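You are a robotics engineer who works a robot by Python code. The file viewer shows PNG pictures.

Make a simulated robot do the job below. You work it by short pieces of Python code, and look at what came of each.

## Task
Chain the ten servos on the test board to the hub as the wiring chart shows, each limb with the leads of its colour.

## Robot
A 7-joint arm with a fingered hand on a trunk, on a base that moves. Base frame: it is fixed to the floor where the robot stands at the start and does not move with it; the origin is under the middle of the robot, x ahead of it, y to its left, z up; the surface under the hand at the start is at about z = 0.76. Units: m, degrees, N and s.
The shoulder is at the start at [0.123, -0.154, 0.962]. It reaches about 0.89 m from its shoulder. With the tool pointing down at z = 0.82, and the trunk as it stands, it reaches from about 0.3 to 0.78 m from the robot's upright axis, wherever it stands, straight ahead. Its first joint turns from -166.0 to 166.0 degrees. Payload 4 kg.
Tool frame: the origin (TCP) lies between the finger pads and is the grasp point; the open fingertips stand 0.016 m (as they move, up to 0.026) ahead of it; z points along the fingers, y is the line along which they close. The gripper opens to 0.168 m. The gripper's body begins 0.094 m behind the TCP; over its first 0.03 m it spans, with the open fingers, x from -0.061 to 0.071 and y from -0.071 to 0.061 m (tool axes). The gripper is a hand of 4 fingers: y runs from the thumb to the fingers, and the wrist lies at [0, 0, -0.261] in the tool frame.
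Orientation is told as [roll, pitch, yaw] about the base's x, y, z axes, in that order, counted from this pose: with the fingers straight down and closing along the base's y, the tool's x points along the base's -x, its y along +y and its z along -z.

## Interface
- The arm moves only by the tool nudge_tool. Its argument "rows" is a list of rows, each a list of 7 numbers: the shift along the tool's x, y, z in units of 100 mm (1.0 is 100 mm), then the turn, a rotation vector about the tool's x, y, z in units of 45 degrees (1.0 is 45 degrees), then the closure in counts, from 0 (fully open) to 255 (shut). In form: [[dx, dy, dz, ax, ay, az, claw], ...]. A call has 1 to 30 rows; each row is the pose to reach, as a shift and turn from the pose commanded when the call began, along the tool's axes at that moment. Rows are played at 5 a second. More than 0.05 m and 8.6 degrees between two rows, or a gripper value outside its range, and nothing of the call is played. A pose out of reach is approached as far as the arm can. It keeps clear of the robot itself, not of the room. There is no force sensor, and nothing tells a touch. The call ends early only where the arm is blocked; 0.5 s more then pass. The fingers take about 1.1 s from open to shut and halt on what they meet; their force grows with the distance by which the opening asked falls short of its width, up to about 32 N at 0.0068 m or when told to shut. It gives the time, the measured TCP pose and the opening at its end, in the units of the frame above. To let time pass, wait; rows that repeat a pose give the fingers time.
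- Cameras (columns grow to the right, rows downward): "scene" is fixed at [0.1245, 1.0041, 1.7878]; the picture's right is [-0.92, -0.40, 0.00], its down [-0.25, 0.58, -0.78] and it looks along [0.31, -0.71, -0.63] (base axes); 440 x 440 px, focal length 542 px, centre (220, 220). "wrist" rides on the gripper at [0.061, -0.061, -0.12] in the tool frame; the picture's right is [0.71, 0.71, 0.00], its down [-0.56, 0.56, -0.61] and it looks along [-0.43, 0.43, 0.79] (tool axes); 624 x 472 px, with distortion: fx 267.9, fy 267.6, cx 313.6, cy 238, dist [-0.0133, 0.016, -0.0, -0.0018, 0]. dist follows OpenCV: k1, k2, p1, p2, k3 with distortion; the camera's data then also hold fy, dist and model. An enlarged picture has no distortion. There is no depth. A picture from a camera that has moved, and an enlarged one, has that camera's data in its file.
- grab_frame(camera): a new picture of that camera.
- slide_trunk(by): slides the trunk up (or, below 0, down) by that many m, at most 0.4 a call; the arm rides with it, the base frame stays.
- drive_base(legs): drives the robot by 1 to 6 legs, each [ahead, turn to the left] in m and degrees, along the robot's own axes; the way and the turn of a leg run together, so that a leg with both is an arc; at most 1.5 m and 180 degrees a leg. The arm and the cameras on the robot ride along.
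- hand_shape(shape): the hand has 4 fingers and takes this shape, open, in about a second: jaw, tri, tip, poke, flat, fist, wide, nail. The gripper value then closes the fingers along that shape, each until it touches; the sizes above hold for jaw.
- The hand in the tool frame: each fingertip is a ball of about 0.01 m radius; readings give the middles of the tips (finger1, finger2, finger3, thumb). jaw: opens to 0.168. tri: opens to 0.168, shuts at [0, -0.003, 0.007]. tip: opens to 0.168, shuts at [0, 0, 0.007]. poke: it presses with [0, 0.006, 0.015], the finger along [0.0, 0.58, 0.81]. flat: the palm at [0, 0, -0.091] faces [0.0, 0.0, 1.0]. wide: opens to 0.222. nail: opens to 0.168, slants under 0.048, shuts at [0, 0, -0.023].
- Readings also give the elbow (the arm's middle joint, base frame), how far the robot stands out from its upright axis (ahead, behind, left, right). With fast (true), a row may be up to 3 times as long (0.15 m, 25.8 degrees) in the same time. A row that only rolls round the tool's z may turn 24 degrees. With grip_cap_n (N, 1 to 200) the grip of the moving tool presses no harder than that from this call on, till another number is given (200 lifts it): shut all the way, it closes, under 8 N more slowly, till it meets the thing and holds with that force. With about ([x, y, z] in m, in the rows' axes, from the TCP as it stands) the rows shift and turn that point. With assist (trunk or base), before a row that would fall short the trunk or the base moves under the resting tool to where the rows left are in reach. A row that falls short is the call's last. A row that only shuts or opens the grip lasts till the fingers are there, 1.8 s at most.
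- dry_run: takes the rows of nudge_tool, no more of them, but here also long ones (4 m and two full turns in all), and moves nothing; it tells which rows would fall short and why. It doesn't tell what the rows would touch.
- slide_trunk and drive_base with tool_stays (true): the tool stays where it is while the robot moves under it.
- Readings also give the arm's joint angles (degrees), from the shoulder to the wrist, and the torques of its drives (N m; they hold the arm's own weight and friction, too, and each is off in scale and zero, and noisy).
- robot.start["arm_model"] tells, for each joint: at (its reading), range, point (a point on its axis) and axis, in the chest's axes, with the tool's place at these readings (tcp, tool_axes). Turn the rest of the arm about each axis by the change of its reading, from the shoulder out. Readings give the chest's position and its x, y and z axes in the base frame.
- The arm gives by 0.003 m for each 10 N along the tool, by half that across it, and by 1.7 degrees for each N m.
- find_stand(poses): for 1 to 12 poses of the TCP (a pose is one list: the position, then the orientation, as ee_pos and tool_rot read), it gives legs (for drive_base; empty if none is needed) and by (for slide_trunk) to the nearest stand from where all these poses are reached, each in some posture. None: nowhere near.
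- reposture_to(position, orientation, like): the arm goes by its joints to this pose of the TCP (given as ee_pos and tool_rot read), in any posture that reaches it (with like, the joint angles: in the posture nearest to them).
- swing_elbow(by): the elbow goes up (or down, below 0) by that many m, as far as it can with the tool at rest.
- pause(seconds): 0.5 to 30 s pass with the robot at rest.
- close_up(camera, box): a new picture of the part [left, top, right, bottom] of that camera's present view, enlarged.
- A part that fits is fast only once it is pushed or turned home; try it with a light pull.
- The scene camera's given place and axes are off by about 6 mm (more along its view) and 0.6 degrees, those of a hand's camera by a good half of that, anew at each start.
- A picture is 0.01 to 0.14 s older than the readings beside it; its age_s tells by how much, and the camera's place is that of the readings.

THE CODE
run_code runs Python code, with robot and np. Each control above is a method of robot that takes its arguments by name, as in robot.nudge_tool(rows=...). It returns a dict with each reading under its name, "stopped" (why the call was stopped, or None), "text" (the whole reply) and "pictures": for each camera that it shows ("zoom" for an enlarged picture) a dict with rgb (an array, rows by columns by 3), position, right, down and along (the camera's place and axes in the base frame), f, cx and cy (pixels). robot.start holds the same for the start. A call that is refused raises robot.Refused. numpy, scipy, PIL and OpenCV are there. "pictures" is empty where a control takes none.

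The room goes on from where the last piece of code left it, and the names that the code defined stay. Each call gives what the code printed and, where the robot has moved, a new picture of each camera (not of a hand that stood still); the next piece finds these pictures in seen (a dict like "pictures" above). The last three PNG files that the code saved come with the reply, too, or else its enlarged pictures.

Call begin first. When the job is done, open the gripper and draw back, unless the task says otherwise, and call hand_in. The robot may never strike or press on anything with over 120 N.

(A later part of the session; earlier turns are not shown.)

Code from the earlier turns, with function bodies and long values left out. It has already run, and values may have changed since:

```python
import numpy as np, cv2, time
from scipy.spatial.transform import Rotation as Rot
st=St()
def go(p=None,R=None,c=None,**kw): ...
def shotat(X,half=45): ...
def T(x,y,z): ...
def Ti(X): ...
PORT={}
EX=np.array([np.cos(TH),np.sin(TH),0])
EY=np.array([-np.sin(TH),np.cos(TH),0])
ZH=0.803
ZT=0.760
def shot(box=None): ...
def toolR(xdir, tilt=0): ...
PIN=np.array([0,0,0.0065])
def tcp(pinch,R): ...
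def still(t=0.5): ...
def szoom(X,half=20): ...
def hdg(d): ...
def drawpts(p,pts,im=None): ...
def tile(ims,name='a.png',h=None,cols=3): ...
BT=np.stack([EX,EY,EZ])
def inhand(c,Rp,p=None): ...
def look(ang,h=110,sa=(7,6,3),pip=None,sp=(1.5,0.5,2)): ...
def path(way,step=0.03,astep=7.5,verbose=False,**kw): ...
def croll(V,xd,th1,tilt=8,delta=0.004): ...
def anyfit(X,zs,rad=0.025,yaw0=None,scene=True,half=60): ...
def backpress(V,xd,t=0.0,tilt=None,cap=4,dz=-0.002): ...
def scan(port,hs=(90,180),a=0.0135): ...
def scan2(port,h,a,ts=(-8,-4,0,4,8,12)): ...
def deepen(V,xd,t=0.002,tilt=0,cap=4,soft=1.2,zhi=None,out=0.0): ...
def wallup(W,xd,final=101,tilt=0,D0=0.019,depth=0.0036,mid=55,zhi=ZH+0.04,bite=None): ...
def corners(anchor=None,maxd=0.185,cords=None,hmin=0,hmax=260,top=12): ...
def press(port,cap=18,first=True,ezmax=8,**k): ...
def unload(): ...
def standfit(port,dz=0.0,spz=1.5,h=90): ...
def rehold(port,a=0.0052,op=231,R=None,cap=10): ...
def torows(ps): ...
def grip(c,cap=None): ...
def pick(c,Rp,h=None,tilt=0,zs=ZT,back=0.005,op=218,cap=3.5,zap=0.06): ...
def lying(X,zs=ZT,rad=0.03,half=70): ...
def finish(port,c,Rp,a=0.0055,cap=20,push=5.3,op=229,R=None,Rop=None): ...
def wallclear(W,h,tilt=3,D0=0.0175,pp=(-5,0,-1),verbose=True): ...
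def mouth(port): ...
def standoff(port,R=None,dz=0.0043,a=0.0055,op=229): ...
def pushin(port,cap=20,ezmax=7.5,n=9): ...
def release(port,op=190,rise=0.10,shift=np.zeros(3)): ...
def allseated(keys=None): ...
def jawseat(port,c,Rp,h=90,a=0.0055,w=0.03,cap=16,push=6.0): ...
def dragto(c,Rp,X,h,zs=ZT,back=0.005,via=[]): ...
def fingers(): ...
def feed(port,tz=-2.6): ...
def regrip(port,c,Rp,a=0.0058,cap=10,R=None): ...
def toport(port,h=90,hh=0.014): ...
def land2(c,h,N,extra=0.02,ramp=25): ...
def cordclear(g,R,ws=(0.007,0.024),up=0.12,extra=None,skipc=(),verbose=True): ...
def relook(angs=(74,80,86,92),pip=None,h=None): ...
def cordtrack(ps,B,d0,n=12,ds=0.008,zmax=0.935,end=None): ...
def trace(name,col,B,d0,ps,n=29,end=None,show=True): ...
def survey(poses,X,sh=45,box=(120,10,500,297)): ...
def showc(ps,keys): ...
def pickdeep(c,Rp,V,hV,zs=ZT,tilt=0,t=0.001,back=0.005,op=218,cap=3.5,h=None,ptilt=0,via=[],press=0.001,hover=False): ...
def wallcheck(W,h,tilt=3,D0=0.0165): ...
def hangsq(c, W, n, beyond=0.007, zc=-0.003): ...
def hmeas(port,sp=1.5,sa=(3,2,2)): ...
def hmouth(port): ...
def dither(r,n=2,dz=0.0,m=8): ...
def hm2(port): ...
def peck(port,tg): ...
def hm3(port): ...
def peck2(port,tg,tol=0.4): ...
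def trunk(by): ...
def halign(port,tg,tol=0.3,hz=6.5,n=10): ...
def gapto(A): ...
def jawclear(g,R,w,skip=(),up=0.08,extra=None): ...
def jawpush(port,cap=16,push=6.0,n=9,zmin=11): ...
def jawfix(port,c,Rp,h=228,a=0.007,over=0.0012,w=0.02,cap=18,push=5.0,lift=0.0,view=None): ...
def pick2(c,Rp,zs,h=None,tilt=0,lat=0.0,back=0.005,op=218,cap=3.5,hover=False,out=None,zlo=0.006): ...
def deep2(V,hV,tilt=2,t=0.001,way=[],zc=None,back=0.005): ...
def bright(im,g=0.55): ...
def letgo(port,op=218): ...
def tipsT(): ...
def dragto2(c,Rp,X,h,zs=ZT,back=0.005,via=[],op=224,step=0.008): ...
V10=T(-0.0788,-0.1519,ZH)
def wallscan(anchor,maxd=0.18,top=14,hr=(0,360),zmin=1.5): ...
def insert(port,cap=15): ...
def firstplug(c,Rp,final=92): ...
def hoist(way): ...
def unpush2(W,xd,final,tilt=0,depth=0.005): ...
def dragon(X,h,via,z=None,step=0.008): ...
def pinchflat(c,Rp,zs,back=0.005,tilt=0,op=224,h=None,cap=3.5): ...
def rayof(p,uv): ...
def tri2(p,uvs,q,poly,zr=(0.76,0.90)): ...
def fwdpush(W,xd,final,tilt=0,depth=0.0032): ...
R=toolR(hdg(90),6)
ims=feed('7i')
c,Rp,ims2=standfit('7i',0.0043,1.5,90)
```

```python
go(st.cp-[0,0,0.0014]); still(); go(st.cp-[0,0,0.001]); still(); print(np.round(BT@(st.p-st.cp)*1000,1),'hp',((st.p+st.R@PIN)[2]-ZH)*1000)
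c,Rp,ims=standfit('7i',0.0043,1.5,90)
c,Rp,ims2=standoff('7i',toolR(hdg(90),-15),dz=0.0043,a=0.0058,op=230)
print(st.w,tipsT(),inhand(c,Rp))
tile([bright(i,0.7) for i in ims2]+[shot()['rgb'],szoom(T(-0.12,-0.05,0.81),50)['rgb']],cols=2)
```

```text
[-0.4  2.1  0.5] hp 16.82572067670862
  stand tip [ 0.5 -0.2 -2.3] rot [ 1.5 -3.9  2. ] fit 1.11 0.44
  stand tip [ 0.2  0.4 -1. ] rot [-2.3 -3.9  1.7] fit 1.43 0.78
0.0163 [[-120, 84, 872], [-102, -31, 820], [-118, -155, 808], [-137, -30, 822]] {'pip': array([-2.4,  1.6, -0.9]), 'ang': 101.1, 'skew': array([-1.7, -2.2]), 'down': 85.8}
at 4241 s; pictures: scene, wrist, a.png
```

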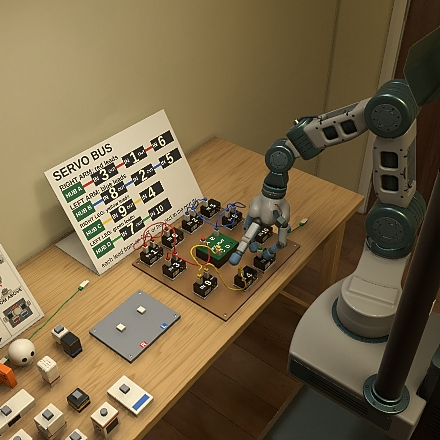

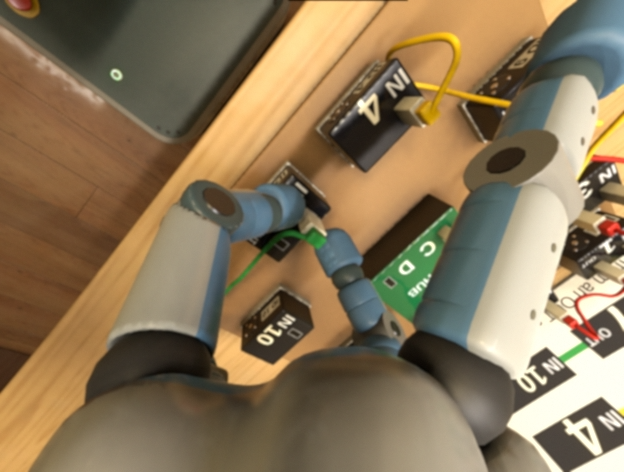

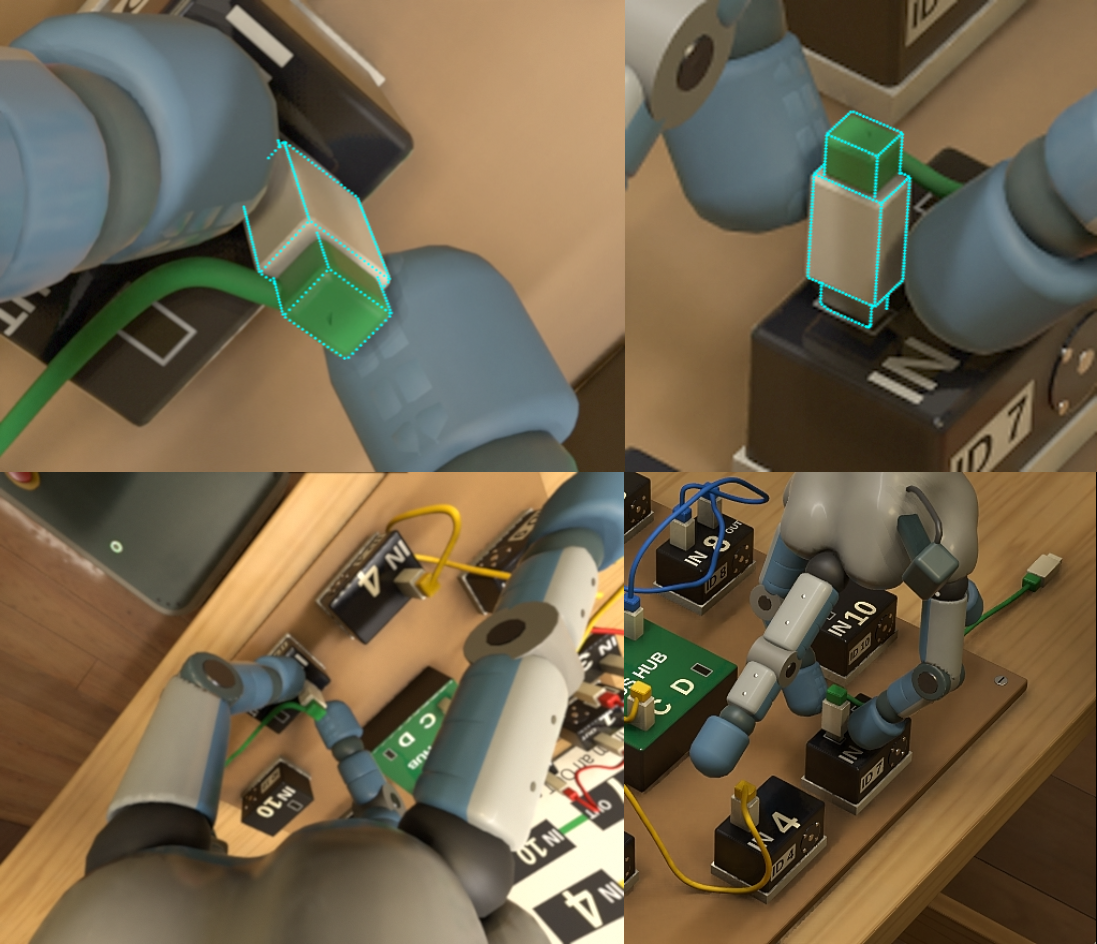

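```python
regrip('7i',c,Rp,a=0.0062,cap=7)
c,Rp,ims=standfit('7i',0.005,1.5,90); print(inhand(c,Rp),tipsT()); st.dz=(Ti(c+0.017*Rp[:,0])-Ti(PORT['7i']))[2]+0.007
c,Rp,ims2=pushin('7i',cap=18); print(inhand(c,Rp),tipsT())
tile([bright(i,0.7) for i in ims+ims2],cols=2)
```

```text
regrip w 0.0085 {'pip': array([-5.7,  0.6,  0.4]), 'ang': 101.1, 'skew': array([-1.7, -2.2]), 'down': 85.8}
  stand tip [ 0.3  0.5 -1.6] rot [-0.  -5.  -0.8] fit 1.35 0.71
{'pip': array([-6.3, -0.4,  0.8]), 'ang': 99.9, 'skew': array([ 0.9, -0. ]), 'down': 84.9} [[-118, 69, 856], [-105, -29, 825], [-118, -130, 802], [-132, -29, 824]]
  ez 0.2 hp 21.8 tip [ 0.5 -0.1 -1.6] lean [-0.6  4.8] yaw 2.2 w 0.0089
  ez -0.2 hp 19.6 tip [ 0.4  0.2 -2.1] lean [-0.8  4.8] yaw 1.5 w 0.0092
  ez 0.4 hp 18.4 tip [ 0.4 -0.1 -3. ] lean [0.3 2.3] yaw 2.3 w 0.0092
  ez 2.2 hp 18.4 tip [ 0.1  0.4 -3.5] lean [-1.5  3.1] yaw 1.8 w 0.0093
  ez 0.2 hp 14.6 tip [ 0.1 -0.1 -7. ] lean [-2.3  2.4] yaw 0.6 w 0.0093
  ez 2.4 hp 15.0 tip [ 0.4 -0.3 -7.4] lean [-2.   1.9] yaw 2.2 w 0.0093
  ez 2.9 hp 13.7 tip [ 0.6 -0.5 -8. ] lean [-0.  -0.5] yaw 3.6 w 0.0093
  ez 4.3 hp 13.3 tip [ 0.8 -0.5 -8.1] lean [ 0.6 -0.7] yaw 3.4 w 0.0094
  ez 5.0 hp 12.2 tip [ 0.6 -0.1 -7.3] lean [-0.5 -0.5] yaw 3.1 w 0.0092
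{'pip': array([-2.5, -0.6,  0.8]), 'ang': 105.5, 'skew': array([-0.8, -2.9]), 'down': 89.3} [[-118, 66, 843], [-104, -27, 815], [-116, -122, 791], [-130, -28, 817]]
at 4256 s; pictures: scene, wrist, a.png
```

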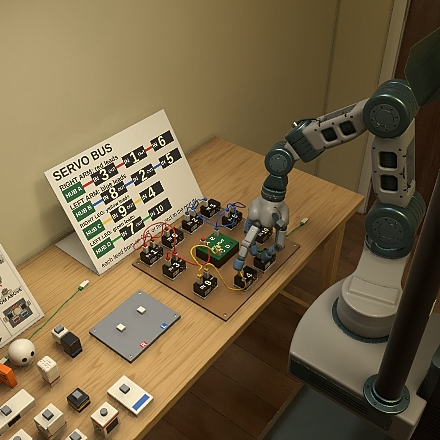

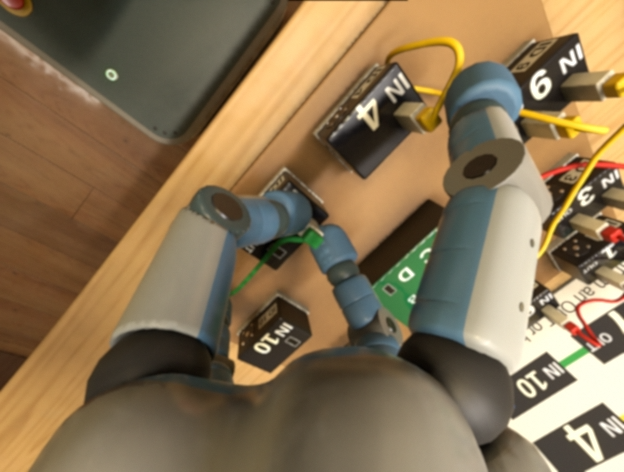

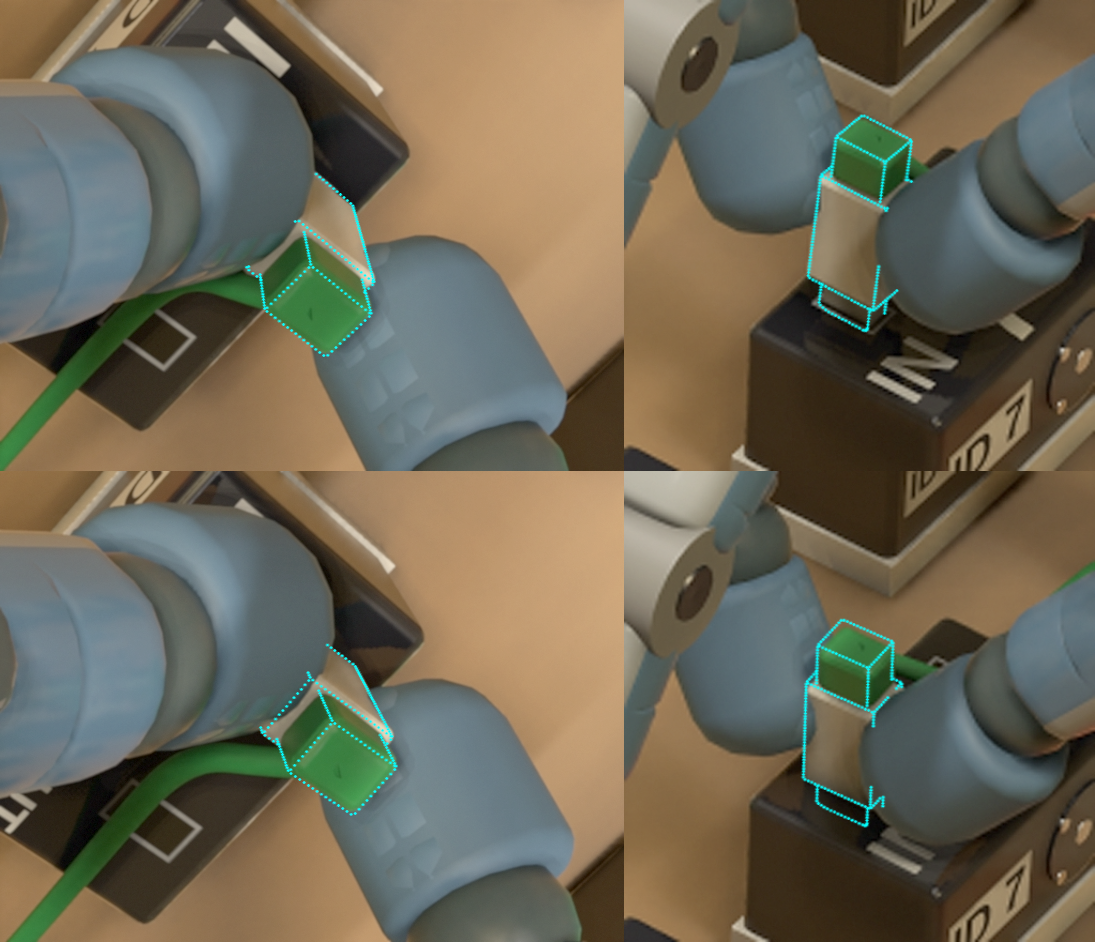

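```python
letgo('7i',op=220); z1=szoom(T(-0.12,-0.13,0.79),30)['rgb']
path([(st.cp+[0,0,0.012],None,220,0.004)]); still()
c,Rp,ims=standfit('7i',0.0,1.0,90)
path([(st.cp+[0,0,0.03],None,220,0.006)]); still()
tile([bright(i,0.7) for i in ims]+[z1,szoom(T(-0.12,-0.13,0.80),45)['rgb']],cols=2)
```

```text
stand tip [ 0.1  0.1 -7.3] rot [-4.  -0.5 -0.7] fit 1.32 0.71
at 4266 s; pictures: scene, wrist, a.png
```

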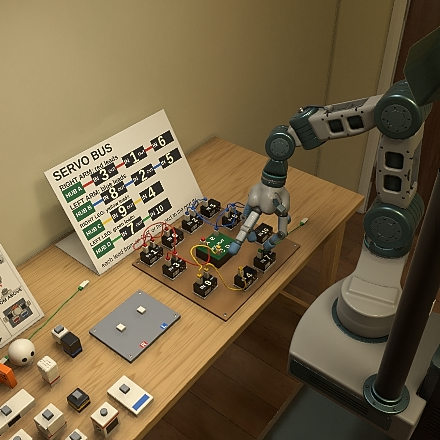

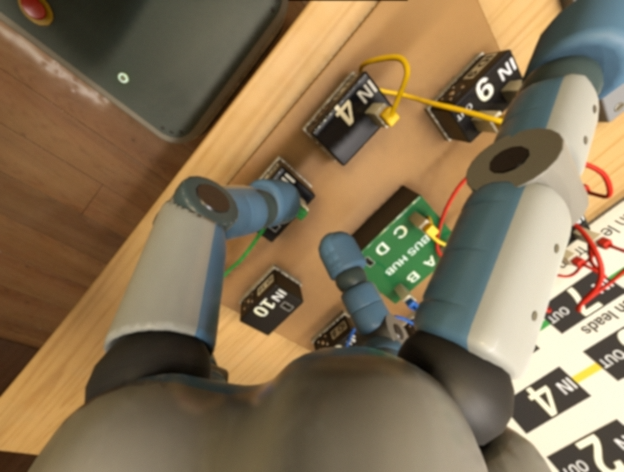

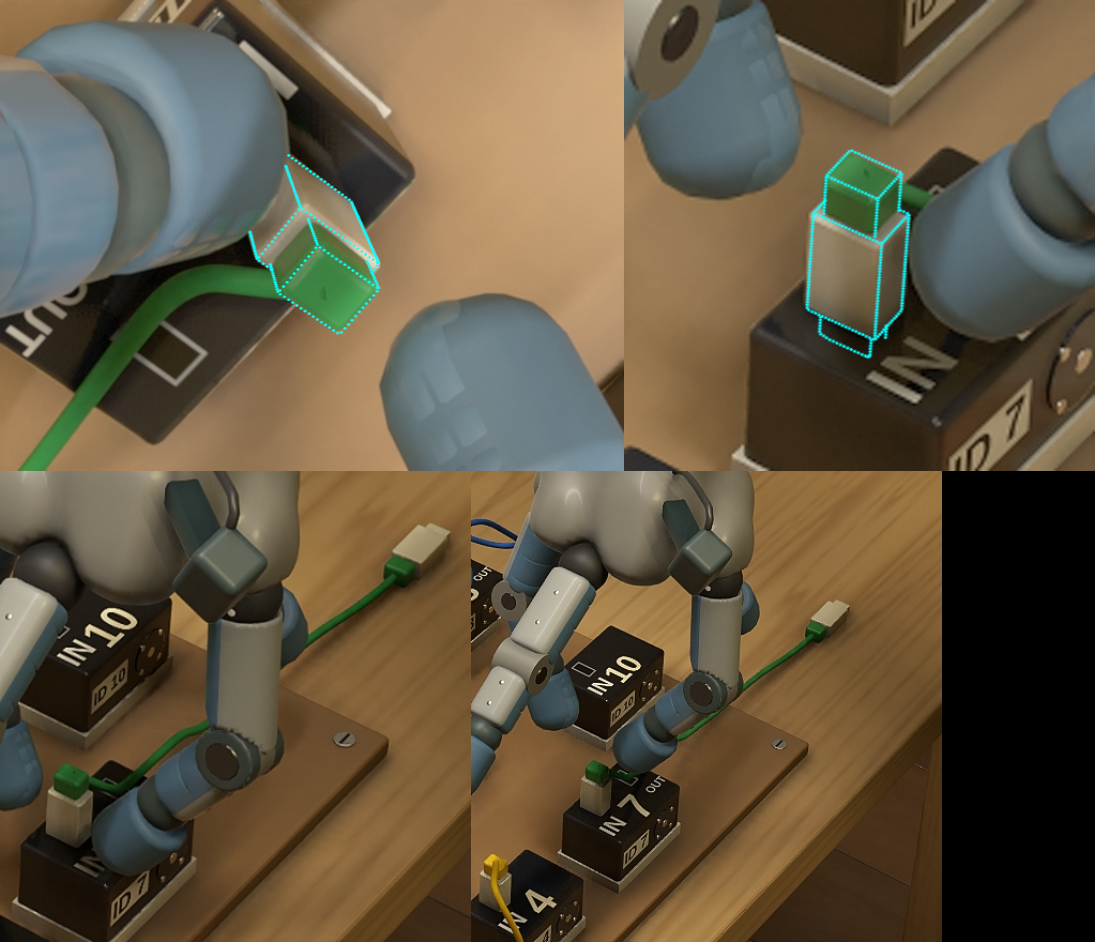

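```python
path([(st.cp+[0,0,0.06],None,218,0.015),(T(-0.115,-0.20,0.94),toolR(hdg(150)),218,0.02)]); still()
pA=shot([150,0,520,280]); 
path([(T(-0.115,-0.25,0.92),toolR(hdg(215)),218,0.02),(T(-0.118,-0.26,0.87),toolR(hdg(258)),218,0.015)]); still(); print(st.r['joint angles'])
cs,Rs,ims=anyfit(T(-0.12,-0.27,0.764),ZT,rad=0.035)
zA=szoom(T(-0.12,-0.15,0.79),45)
tile(ims+[pA['rgb'],zA['rgb']],cols=2)
```

```text
STOP/short: None [0.0013 0.0035 0.0112] 10.797750584721488
time: 4272.4
ee_pos: [0.3778, -0.2042, 0.8812]
tool_rot: [0.1, -0.4, 51.8]
grip_width: 0.0223
shape: tip
fingertips: [[0.1242, -0.0002, -0.0122], [-0.0001, 0.0213, 0.0069], [-0.1235, -0.0006, -0.0125], [-0.0005, -0.0216, 0.0073]]
joint angles: [99.3, -82.9, 10.8, 106.8, -0.8, 62.5, -172.4]
joint torques: [1.01, 1.59, -9.18, -7.56, -0.22, -0.13, -0.09]
elbow: [0.1439, -0.0658, 1.2428]
out of reach, approached as far as the arm can: row 14 (row 14: joint 7 at its end (1 is at the shoulder); short by 0.004 m and 4.0 degrees)
joints allow a turn about the tool's z of: [340.0, 0.0]
trunk travel left (down, up): [-0.477, 0.113]
robot x, y, heading: [0.0828, 0.1436, -14.8]
stands out: [0.444, 0.255, 0.267, 0.391]
chest position: [0.0824, 0.145, 0.9922]
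chest axes: [[0.9661, -0.2582, 0.0003], [0.2582, 0.9661, 0.0001], [-0.0003, 0.0, 1.0]]
Traceback (most recent call last):
  File "code527", line 3, in <module>
    path([(T(-0.115,-0.25,0.92),toolR(hdg(215)),218,0.02),(T(-0.118,-0.26,0.87),toolR(hdg(258)),218,0.015)]); still(); print(st.r['joint angles'])
    ~~~~^^^^^^^^^^^^^^^^^^^^^^^^^^^^^^^^^^^^^^^^^^^^^^^^^^^^^^^^^^^^^^^^^^^^^^^^^^^^^^^^^^^^^^^^^^^^^^^^^^^^
  File "code186", line 4, in path
    r=_path(way,step,astep,verbose,**kw); q=np.array(r['joint angles'])
  File "code6", line 35, in path
    raise RuntimeError('stopped')
RuntimeError: stopped
at 4272 s; pictures: scene, wrist, 6139_zoom.png
```

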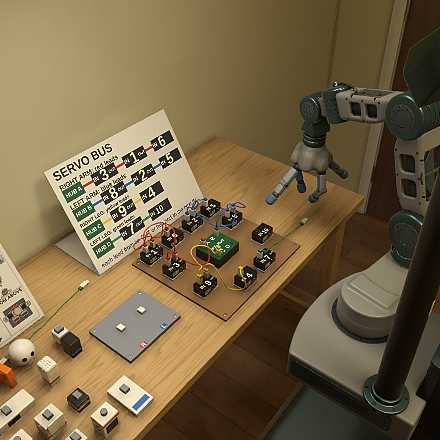

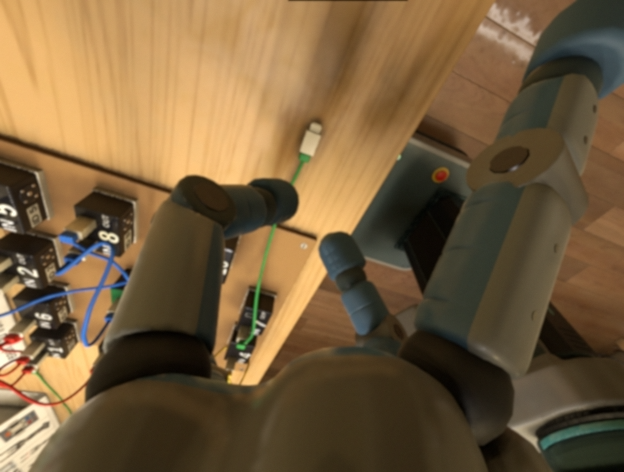

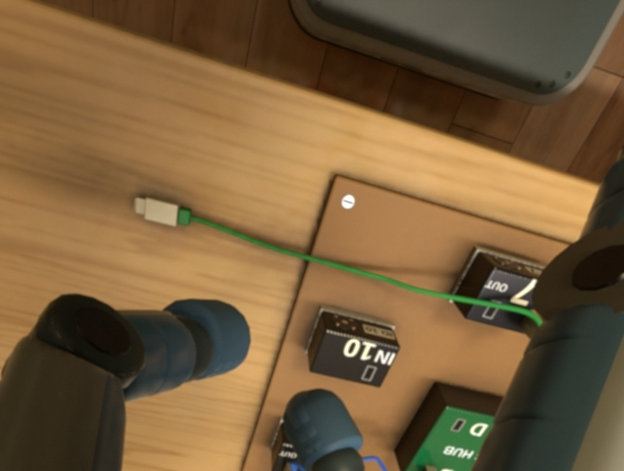

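```python
st.cp=st.p.copy(); st.cR=toolR(hdg(245)); go(st.cp+[0,0,0.005],toolR(hdg(240))); still()
cs,Rs,ims=anyfit(T(-0.12,-0.27,0.764),ZT,rad=0.035)
tile(ims,cols=2)
```

```text
JOINTS [  98.9  -82.6   10.   106.7   -0.8   63.3 -167.5]
 plug [-0.1118 -0.2687  0.7636] hdg -88.9 slope 0.9 width elev 1.6 normal elev 88.2
  fit 1.68 2.62 side False
at 4273 s; pictures: scene, wrist, a.png
```

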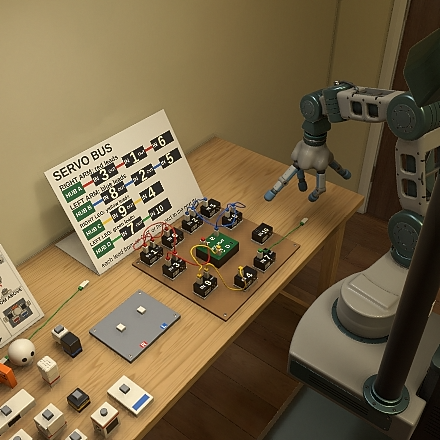

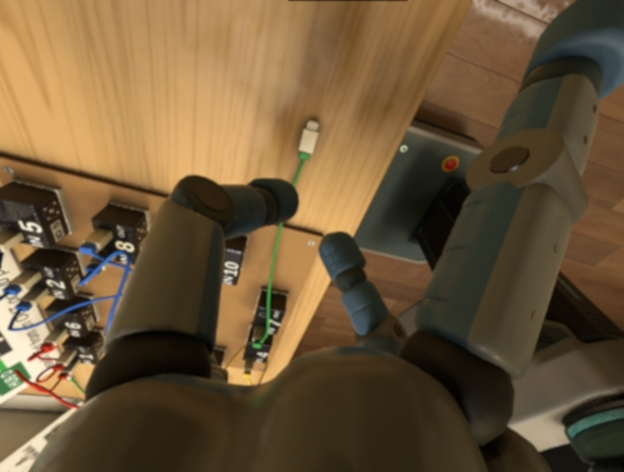

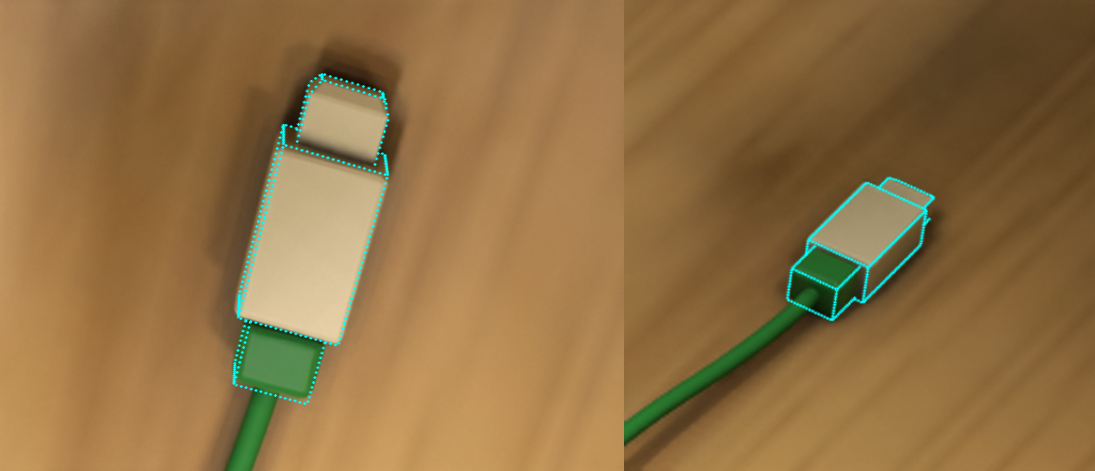

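```python
cs,Rs,ims=lying(cs,ZT)
go(st.cp+[0,0,0.03],toolR(hdg(200)),step=0.02); go(T(-0.112,-0.263,0.90),toolR(hdg(83),-3),step=0.02,astep=7.5); still()
g,R=pinchflat(cs,Rs,ZT,back=0.0065,tilt=-3,op=222,h=83)
go(st.cp+[0,0,0.004]+0.004*EY,step=0.002); still(); print(st.w,tipsT())
st.d=dict(pip=np.array([-6.5,0,-6.5]),ang=180)
ims=look(180,None,sp=(1.5,0.5,2.5),sa=(7,12,5))
tile(ims+[shot()['rgb'],szoom(T(-0.11,-0.2,0.79),40)['rgb']],cols=2)
```

```text
plug at [-0.1119 -0.2689  0.764 ] heading in table frame -88.5 fit 0.86 1.94 0.96
pinch err [-0.7  0.6  1.4] w 0.0067 [[11.6, 7.1], [-13.7, 6.4]]
0.006 [[-102, -150, 788], [-99, -259, 773], [-121, -367, 776], [-125, -257, 774]]
fit 1.08 0.63 {'pip': array([-5.8, -0.7, -7.4]), 'ang': -177.6, 'skew': array([ 1.9, -4.8]), 'down': 0.6} w 0.006
at 4289 s; pictures: scene, wrist, a.png
```

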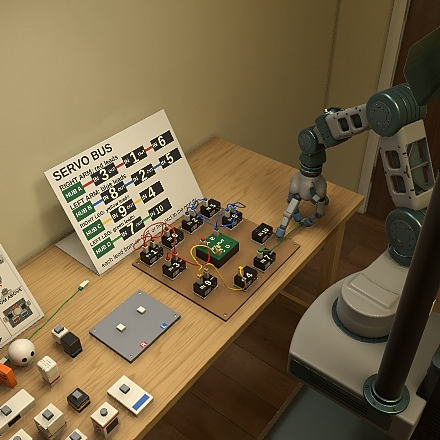

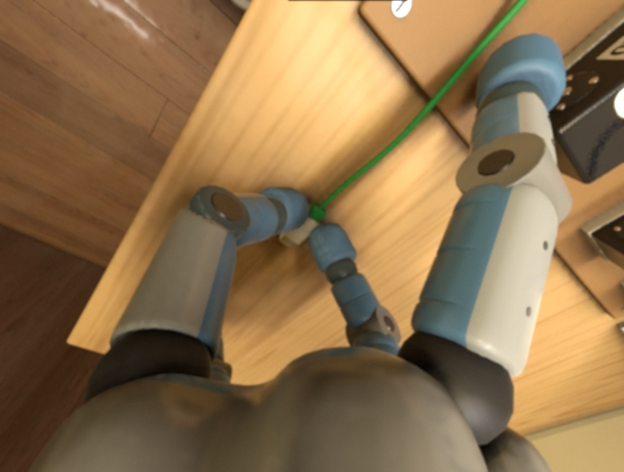

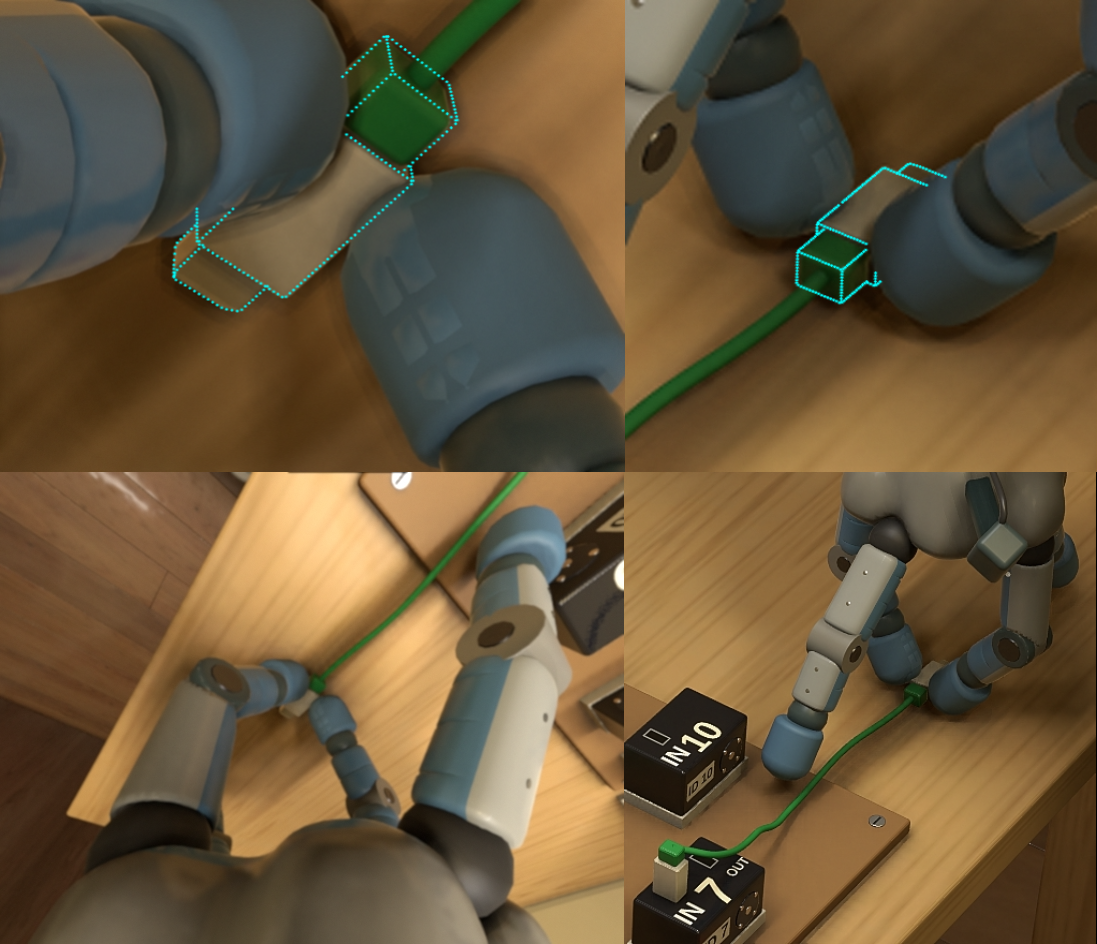

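```python
def deep2M(V,hT,tilt=0,t=0.001,way=[],zc=None,back=0.005):
    R2=toolR(hdg(hT),tilt); P=lambda z: tcp(V+[0,0,z],R2); zc=P(0.024)[2] if zc is None else zc
    path(list(way)+[(np.r_[P(0)[:2],zc],R2,255,0.011),(P(0.0155),R2,255,0.006),(P(0.011),R2,255,0.002)],astep=6); w1=st.w; assert w1>0.001,'lost'
    grip(255,cap=1.2); go(P(0.004+t-0.0015),step=0.0012); still(); e=BT@(st.p-st.cp)*1000; z=szoom(V,14); print(' deepen err',np.round(e,1),w1,st.w); grip(255,cap=4)
    go(st.cp+[0,0,0.02],step=0.005); still(); st.d=dict(pip=np.array([-back*1000,0,1.0]),ang=180)
    return [z['rgb']]+look(180,None,sp=(1.5,0.5,2.5),sa=(7,12,3))
R2=toolR(hdg(47),-2)
path([(T(-0.112,-0.245,0.81),toolR(hdg(83),-3),255,0.006),(T(-0.108,-0.215,0.836),toolR(hdg(72),-3),255,0.007),(tcp(V10+[0,0,0.027],R2),R2,255,0.007)],astep=4); still(); print(st.w,tipsT())
tile([shot()['rgb'],szoom(T(-0.07,-0.11,0.82),40)['rgb']],cols=2)
```

```text
0.0061 [[-10, -63, 846], [-75, -158, 829], [-155, -232, 833], [-94, -141, 830]]
at 4294 s; pictures: scene, wrist, a.png
```

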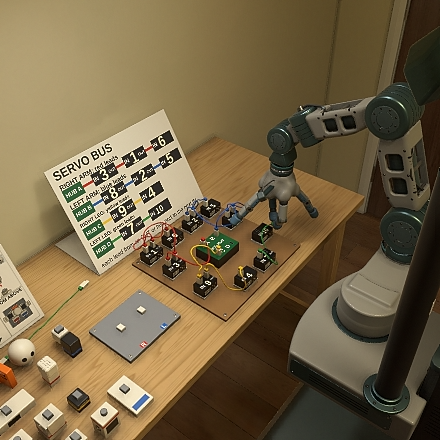

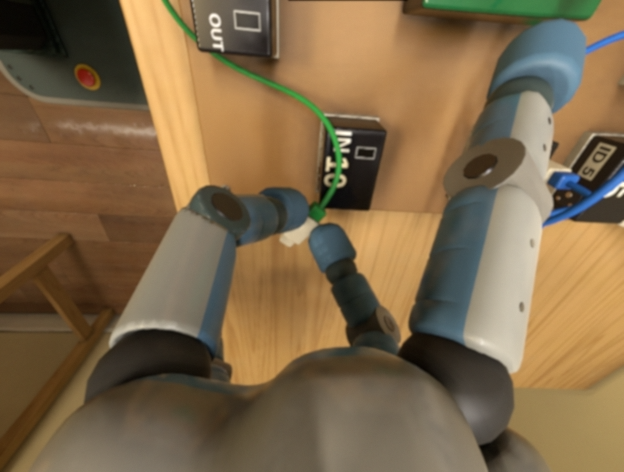

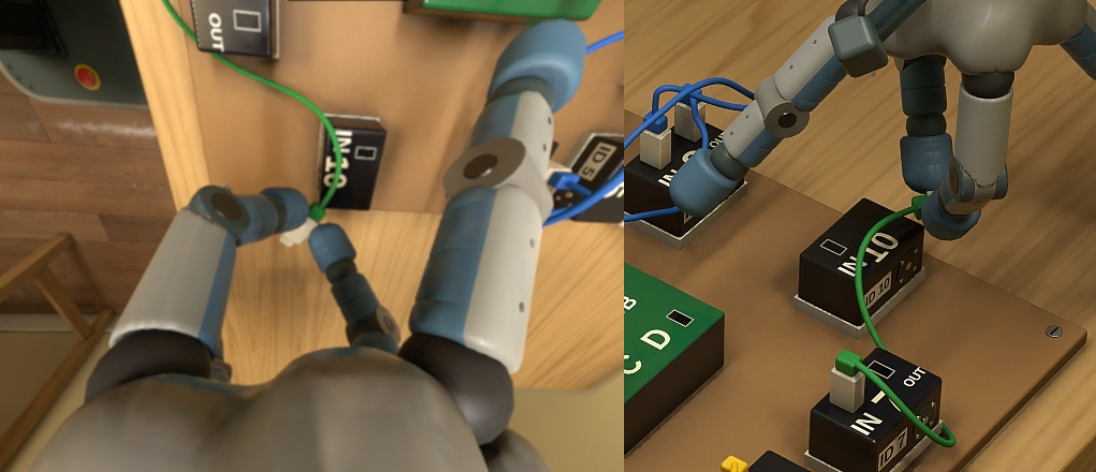

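```python
print(np.round(BT@(st.p-st.cp)*1000,1), np.round(st.tips*1000,1).tolist(), st.r['joint angles'], np.round(Ti(st.p+st.R@PIN)*1000,1))
ims=look(180,None,sp=(1.5,0.5,2.5),sa=(7,12,5))
tile([drawpts(shotat(V10,50),V10[None])]+ims,cols=3)
```

```text
[-5.3  1.8 -0.5] [[114.7, -0.4, -5.3], [-0.4, 11.8, 7.0], [-108.4, -0.4, -0.9], [0.4, -13.7, 6.4]] [90.4, -90.3, 13.1, 114.3, -2.7, 51.2, 43.2] [ -84.1 -150.1  829.5]
fit 1.55 0.68 {'pip': array([-6.7,  0. , -9.7]), 'ang': -175.6, 'skew': array([ 1.8, -1.6]), 'down': -2.1} w 0.0061
at 4295 s; pictures: scene, wrist, a.png
```

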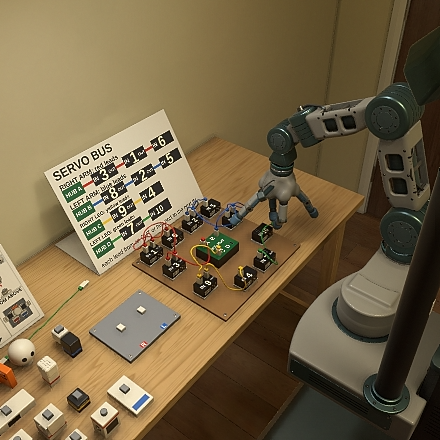

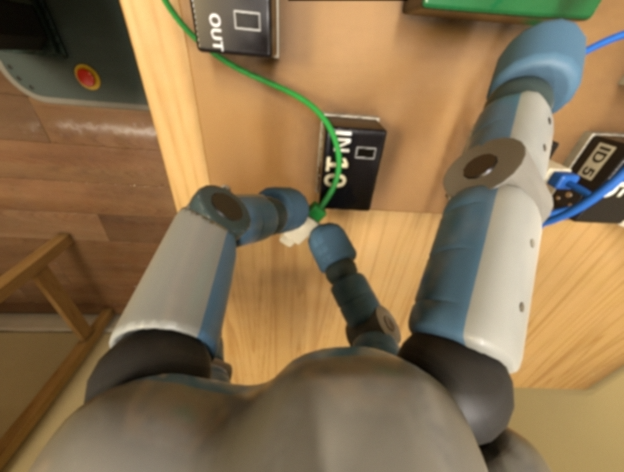

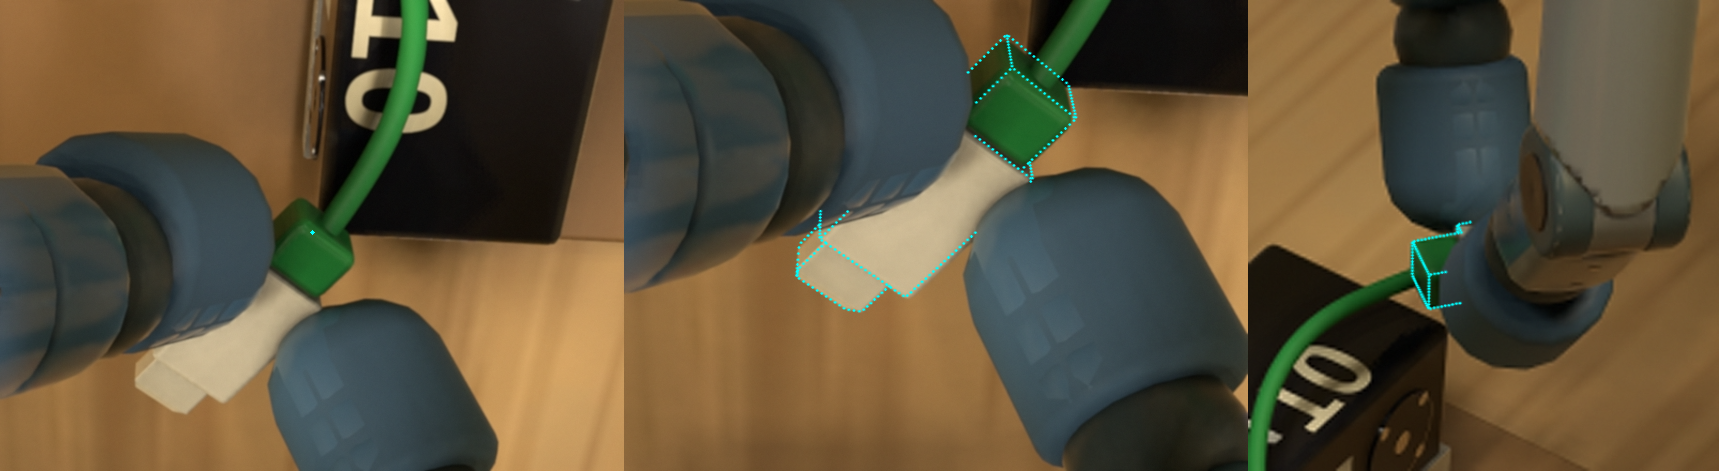

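```python
print(st.r['text'])
r=go(st.cp+[0,0,0.004],step=0.002); still(); print(np.round(BT@(st.p-st.cp)*1000,1), np.round(np.degrees(Rot.from_matrix(st.R@st.cR.T).as_rotvec()),2)); print(r['text'])
```

```text
time: 4294.7
ee_pos: [0.4382, -0.111, 0.836]
tool_rot: [-0.1, 2.2, -146.1]
grip_width: 0.0061
shape: tip
fingertips: [[0.1147, -0.0004, -0.0053], [-0.0004, 0.0118, 0.007], [-0.1084, -0.0004, -0.0009], [0.0004, -0.0137, 0.0064]]
joint angles: [90.4, -90.3, 13.1, 114.3, -2.7, 51.2, 43.2]
joint torques: [0.86, 0.86, -9.24, -7.16, -0.2, -0.03, -0.16]
elbow: [0.1902, -0.055, 1.2425]
trunk travel left (down, up): [-0.477, 0.113]
robot x, y, heading: [0.0828, 0.1436, -14.8]
stands out: [0.5, 0.255, 0.267, 0.267]
chest position: [0.0833, 0.1453, 0.995]
chest axes: [[0.9661, -0.2582, 0.0], [0.2582, 0.9661, 0.0001], [0.0, 0.0, 1.0]]
[-5.1  0.7  0.5] [ 0.19 -0.11  2.31]
time: 4295.5
ee_pos: [0.4382, -0.112, 0.8411]
tool_rot: [-0.1, 2.2, -146.1]
grip_width: 0.0061
shape: tip
fingertips: [[0.1147, -0.0004, -0.0053], [-0.0004, 0.0118, 0.007], [-0.1084, -0.0004, -0.0009], [0.0004, -0.0137, 0.0064]]
joint angles: [90.2, -90.0, 12.6, 113.9, -2.8, 52.1, 43.1]
joint torques: [0.16, 1.1, -8.85, -7.3, -0.29, 0.01, -0.12]
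elbow: [0.1874, -0.0554, 1.2421]
joints allow a turn about the tool's z of: [130.0, -210.0]
trunk travel left (down, up): [-0.477, 0.113]
robot x, y, heading: [0.0828, 0.1436, -14.8]
stands out: [0.501, 0.255, 0.267, 0.267]
chest position: [0.0834, 0.1453, 0.995]
chest axes: [[0.9661, -0.2582, 0.0], [0.2582, 0.9661, 0.0001], [0.0, -0.0001, 1.0]]
at 4296 s; pictures: scene, wrist
```

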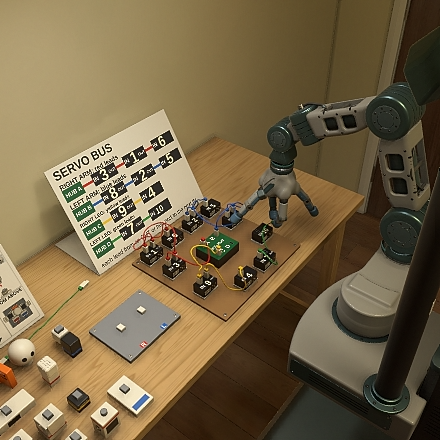

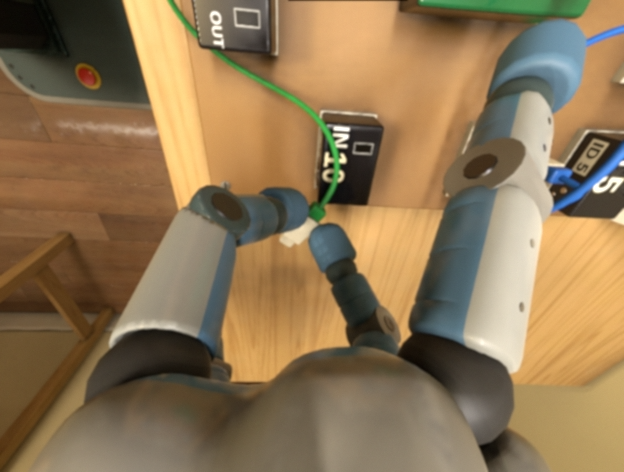

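```python
def resync(typ=(-0.0005,0.0012,-0.0008)):
    es=[];rs=[];p0=st.cp.copy()
    for d in ((0.002,0,0.002),(0,0.002,0.002),(-0.002,0,0.0),(0,-0.002,0.0),(0,0,0)):
        go(p0+BT.T@np.array(d),step=0.003); still(); es.append(BT@(st.p-st.cp)); rs.append(Rot.from_matrix(st.R@st.cR.T).as_rotvec())
    e=np.mean(es,0)-np.array(typ); r=np.mean(rs,0); print(np.round(np.array(es)*1000,1).tolist(),np.round(np.degrees(r),2))
    st.cp=st.cp+BT.T@e; st.cR=Rot.from_rotvec([0,0,r[2]]).as_matrix()@st.cR
resync()
go(tcp(V10+[0,0,0.027],R2),R2,step=0.003,astep=2); still(); print(np.round(BT@(st.p-st.cp)*1000,1), np.round(np.degrees(Rot.from_matrix(st.R@st.cR.T).as_rotvec()),2),tipsT())
```

```text
[[-5.2, 1.6, 0.1], [-4.8, 2.3, 0.1], [-4.3, 1.8, -0.6], [-5.0, 1.8, -0.3], [-4.0, 2.0, 0.2]] [ 0.19 -0.11  2.31]
[-2.1  0.6 -1.3] [ 0.22  0.02 -0.28] [[-3, -68, 845], [-73, -160, 828], [-156, -230, 832], [-91, -142, 829]]
at 4303 s; pictures: scene, wrist
```

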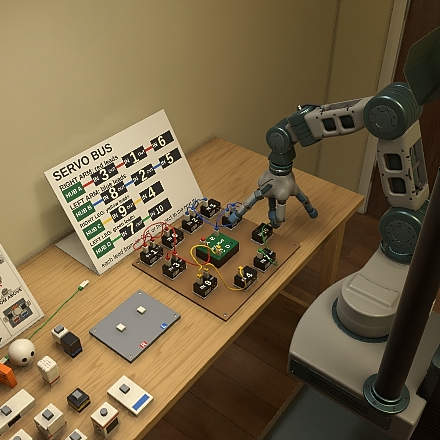

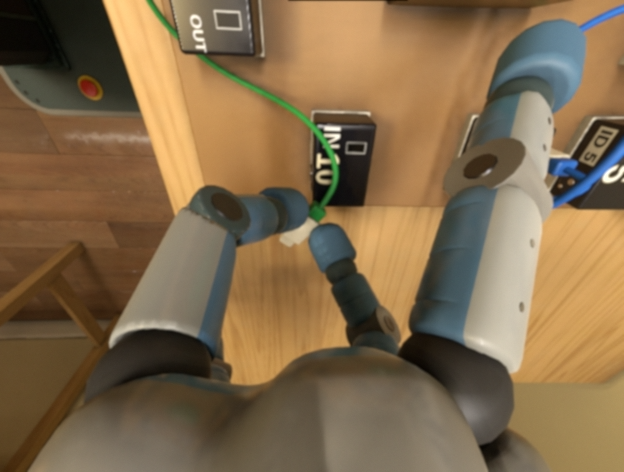

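```python
ims=deep2M(V10+0.0015*EX-0.0008*EY,46,tilt=-2,zc=st.cp[2],back=0.006)
tile(ims+[shot()['rgb']],cols=2)
```

```text
deepen err [-2.   1.9  0. ] 0.0062 0.0045
fit 1.21 0.73 {'pip': array([-7.8, -0.6,  0.9]), 'ang': -179.9, 'skew': array([1.4, 0.6]), 'down': 2.1} w 0.0052
at 4310 s; pictures: scene, wrist, a.png
```

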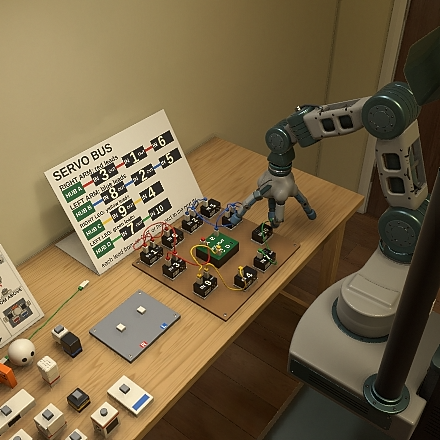

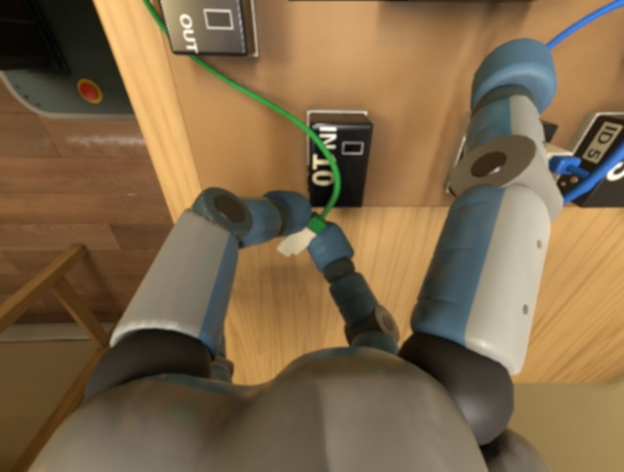

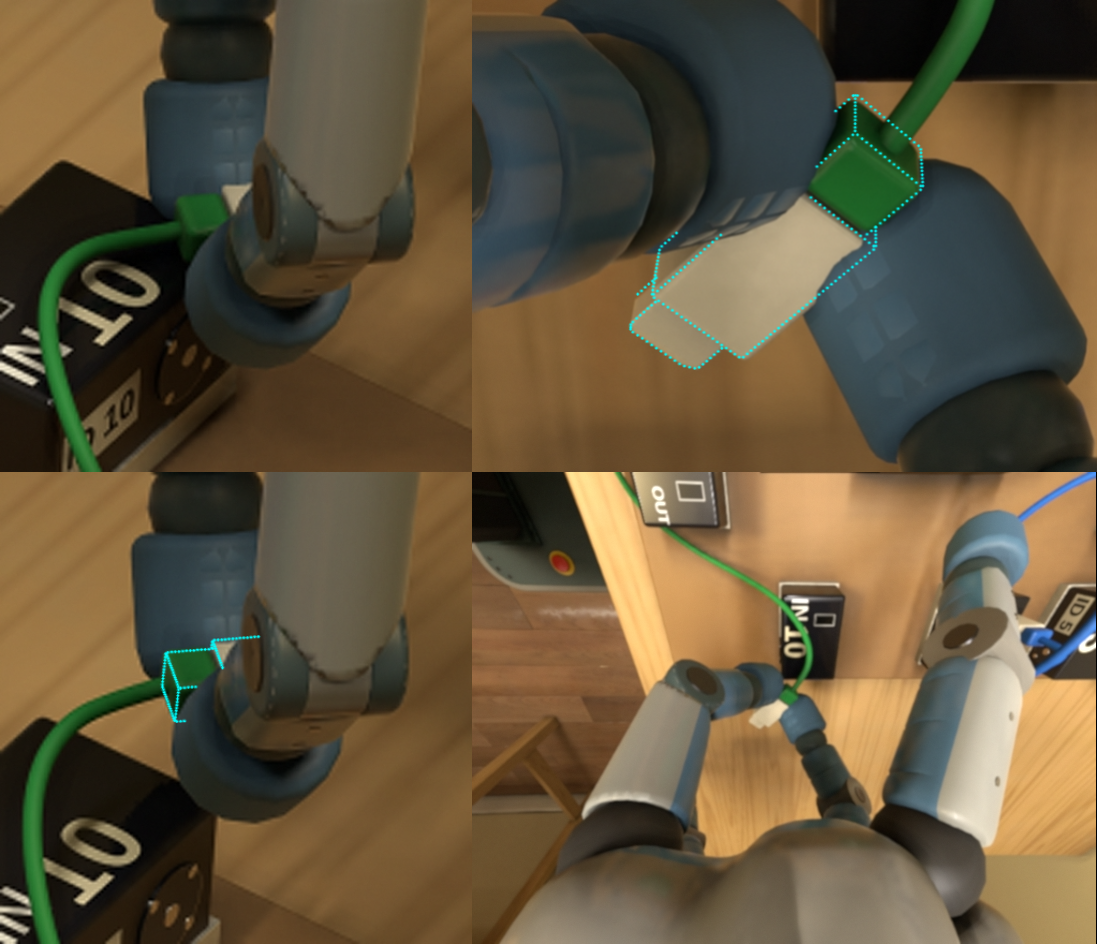

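```python
R=toolR(hdg(96),-2)
path([(T(-0.08,-0.15,0.88),toolR(hdg(60),-2),255,0.01),(T(-0.08,-0.13,0.95),R,255,0.012),(T(-0.075,-0.06,1.0),R,255,0.012),(T(-0.065,0.0,1.005),R,255,0.012)],astep=5); still(1.0)
z1=szoom(T(-0.09,0.0,0.90),55)['rgb']; p1=shot()['rgb']; print(st.w)
tile([z1,p1],cols=2)
```

```text
0.0052
at 4317 s; pictures: scene, wrist, a.png
```

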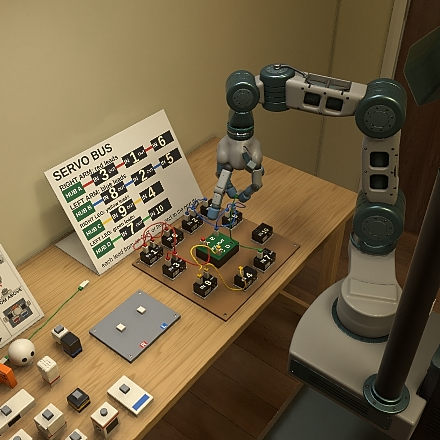

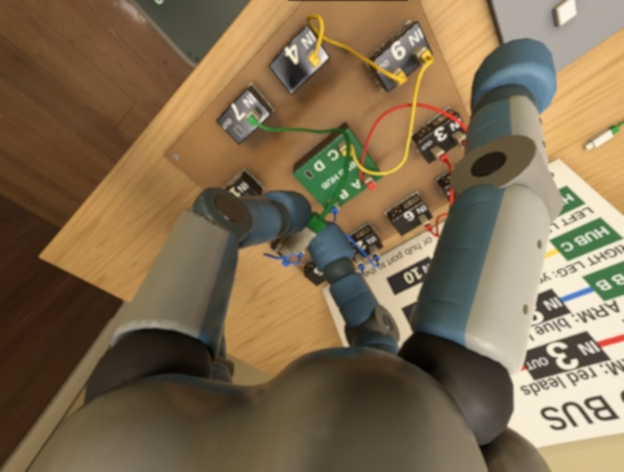

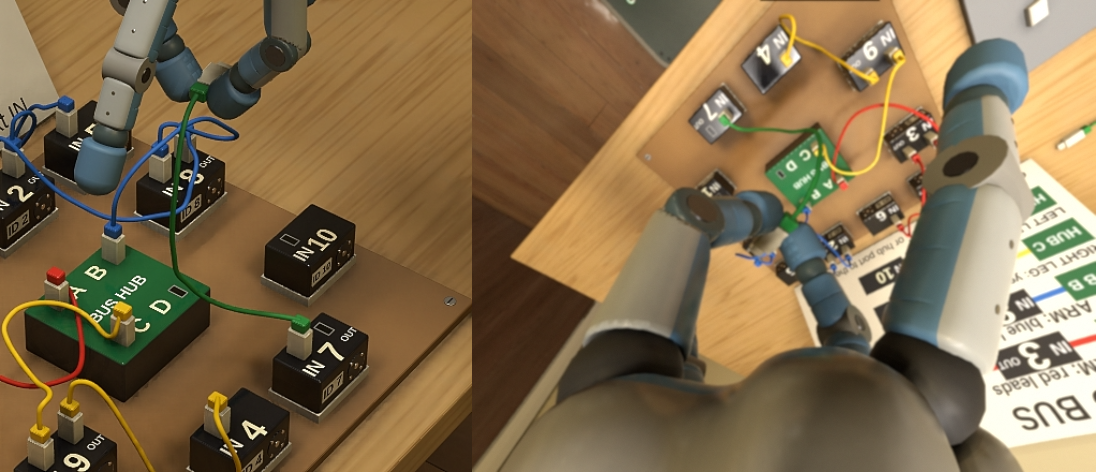

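```python
WI=T(-0.062,-0.0983,ZH)
path([(T(-0.075,-0.02,0.95),R,255,0.01),(T(-0.07,-0.055,0.89),R,255,0.008),(T(-0.064,-0.068,0.86),R,255,0.008)]); still()
ims=look(180,None,sp=(1.5,0.5,2.5),sa=(7,12,3)); print(tipsT())
tile(ims+[shot()['rgb'],szoom(T(-0.08,-0.01,0.82),38)['rgb']],cols=2)
```

```text
fit 1.0 0.81 {'pip': array([-8.4, -0.2,  0.3]), 'ang': 177.5, 'skew': array([ 1.5, -0.6]), 'down': 4.7} w 0.0052
[[-73, 39, 864], [-53, -65, 853], [-52, -173, 855], [-75, -68, 854]]
at 4323 s; pictures: scene, wrist, a.png
```

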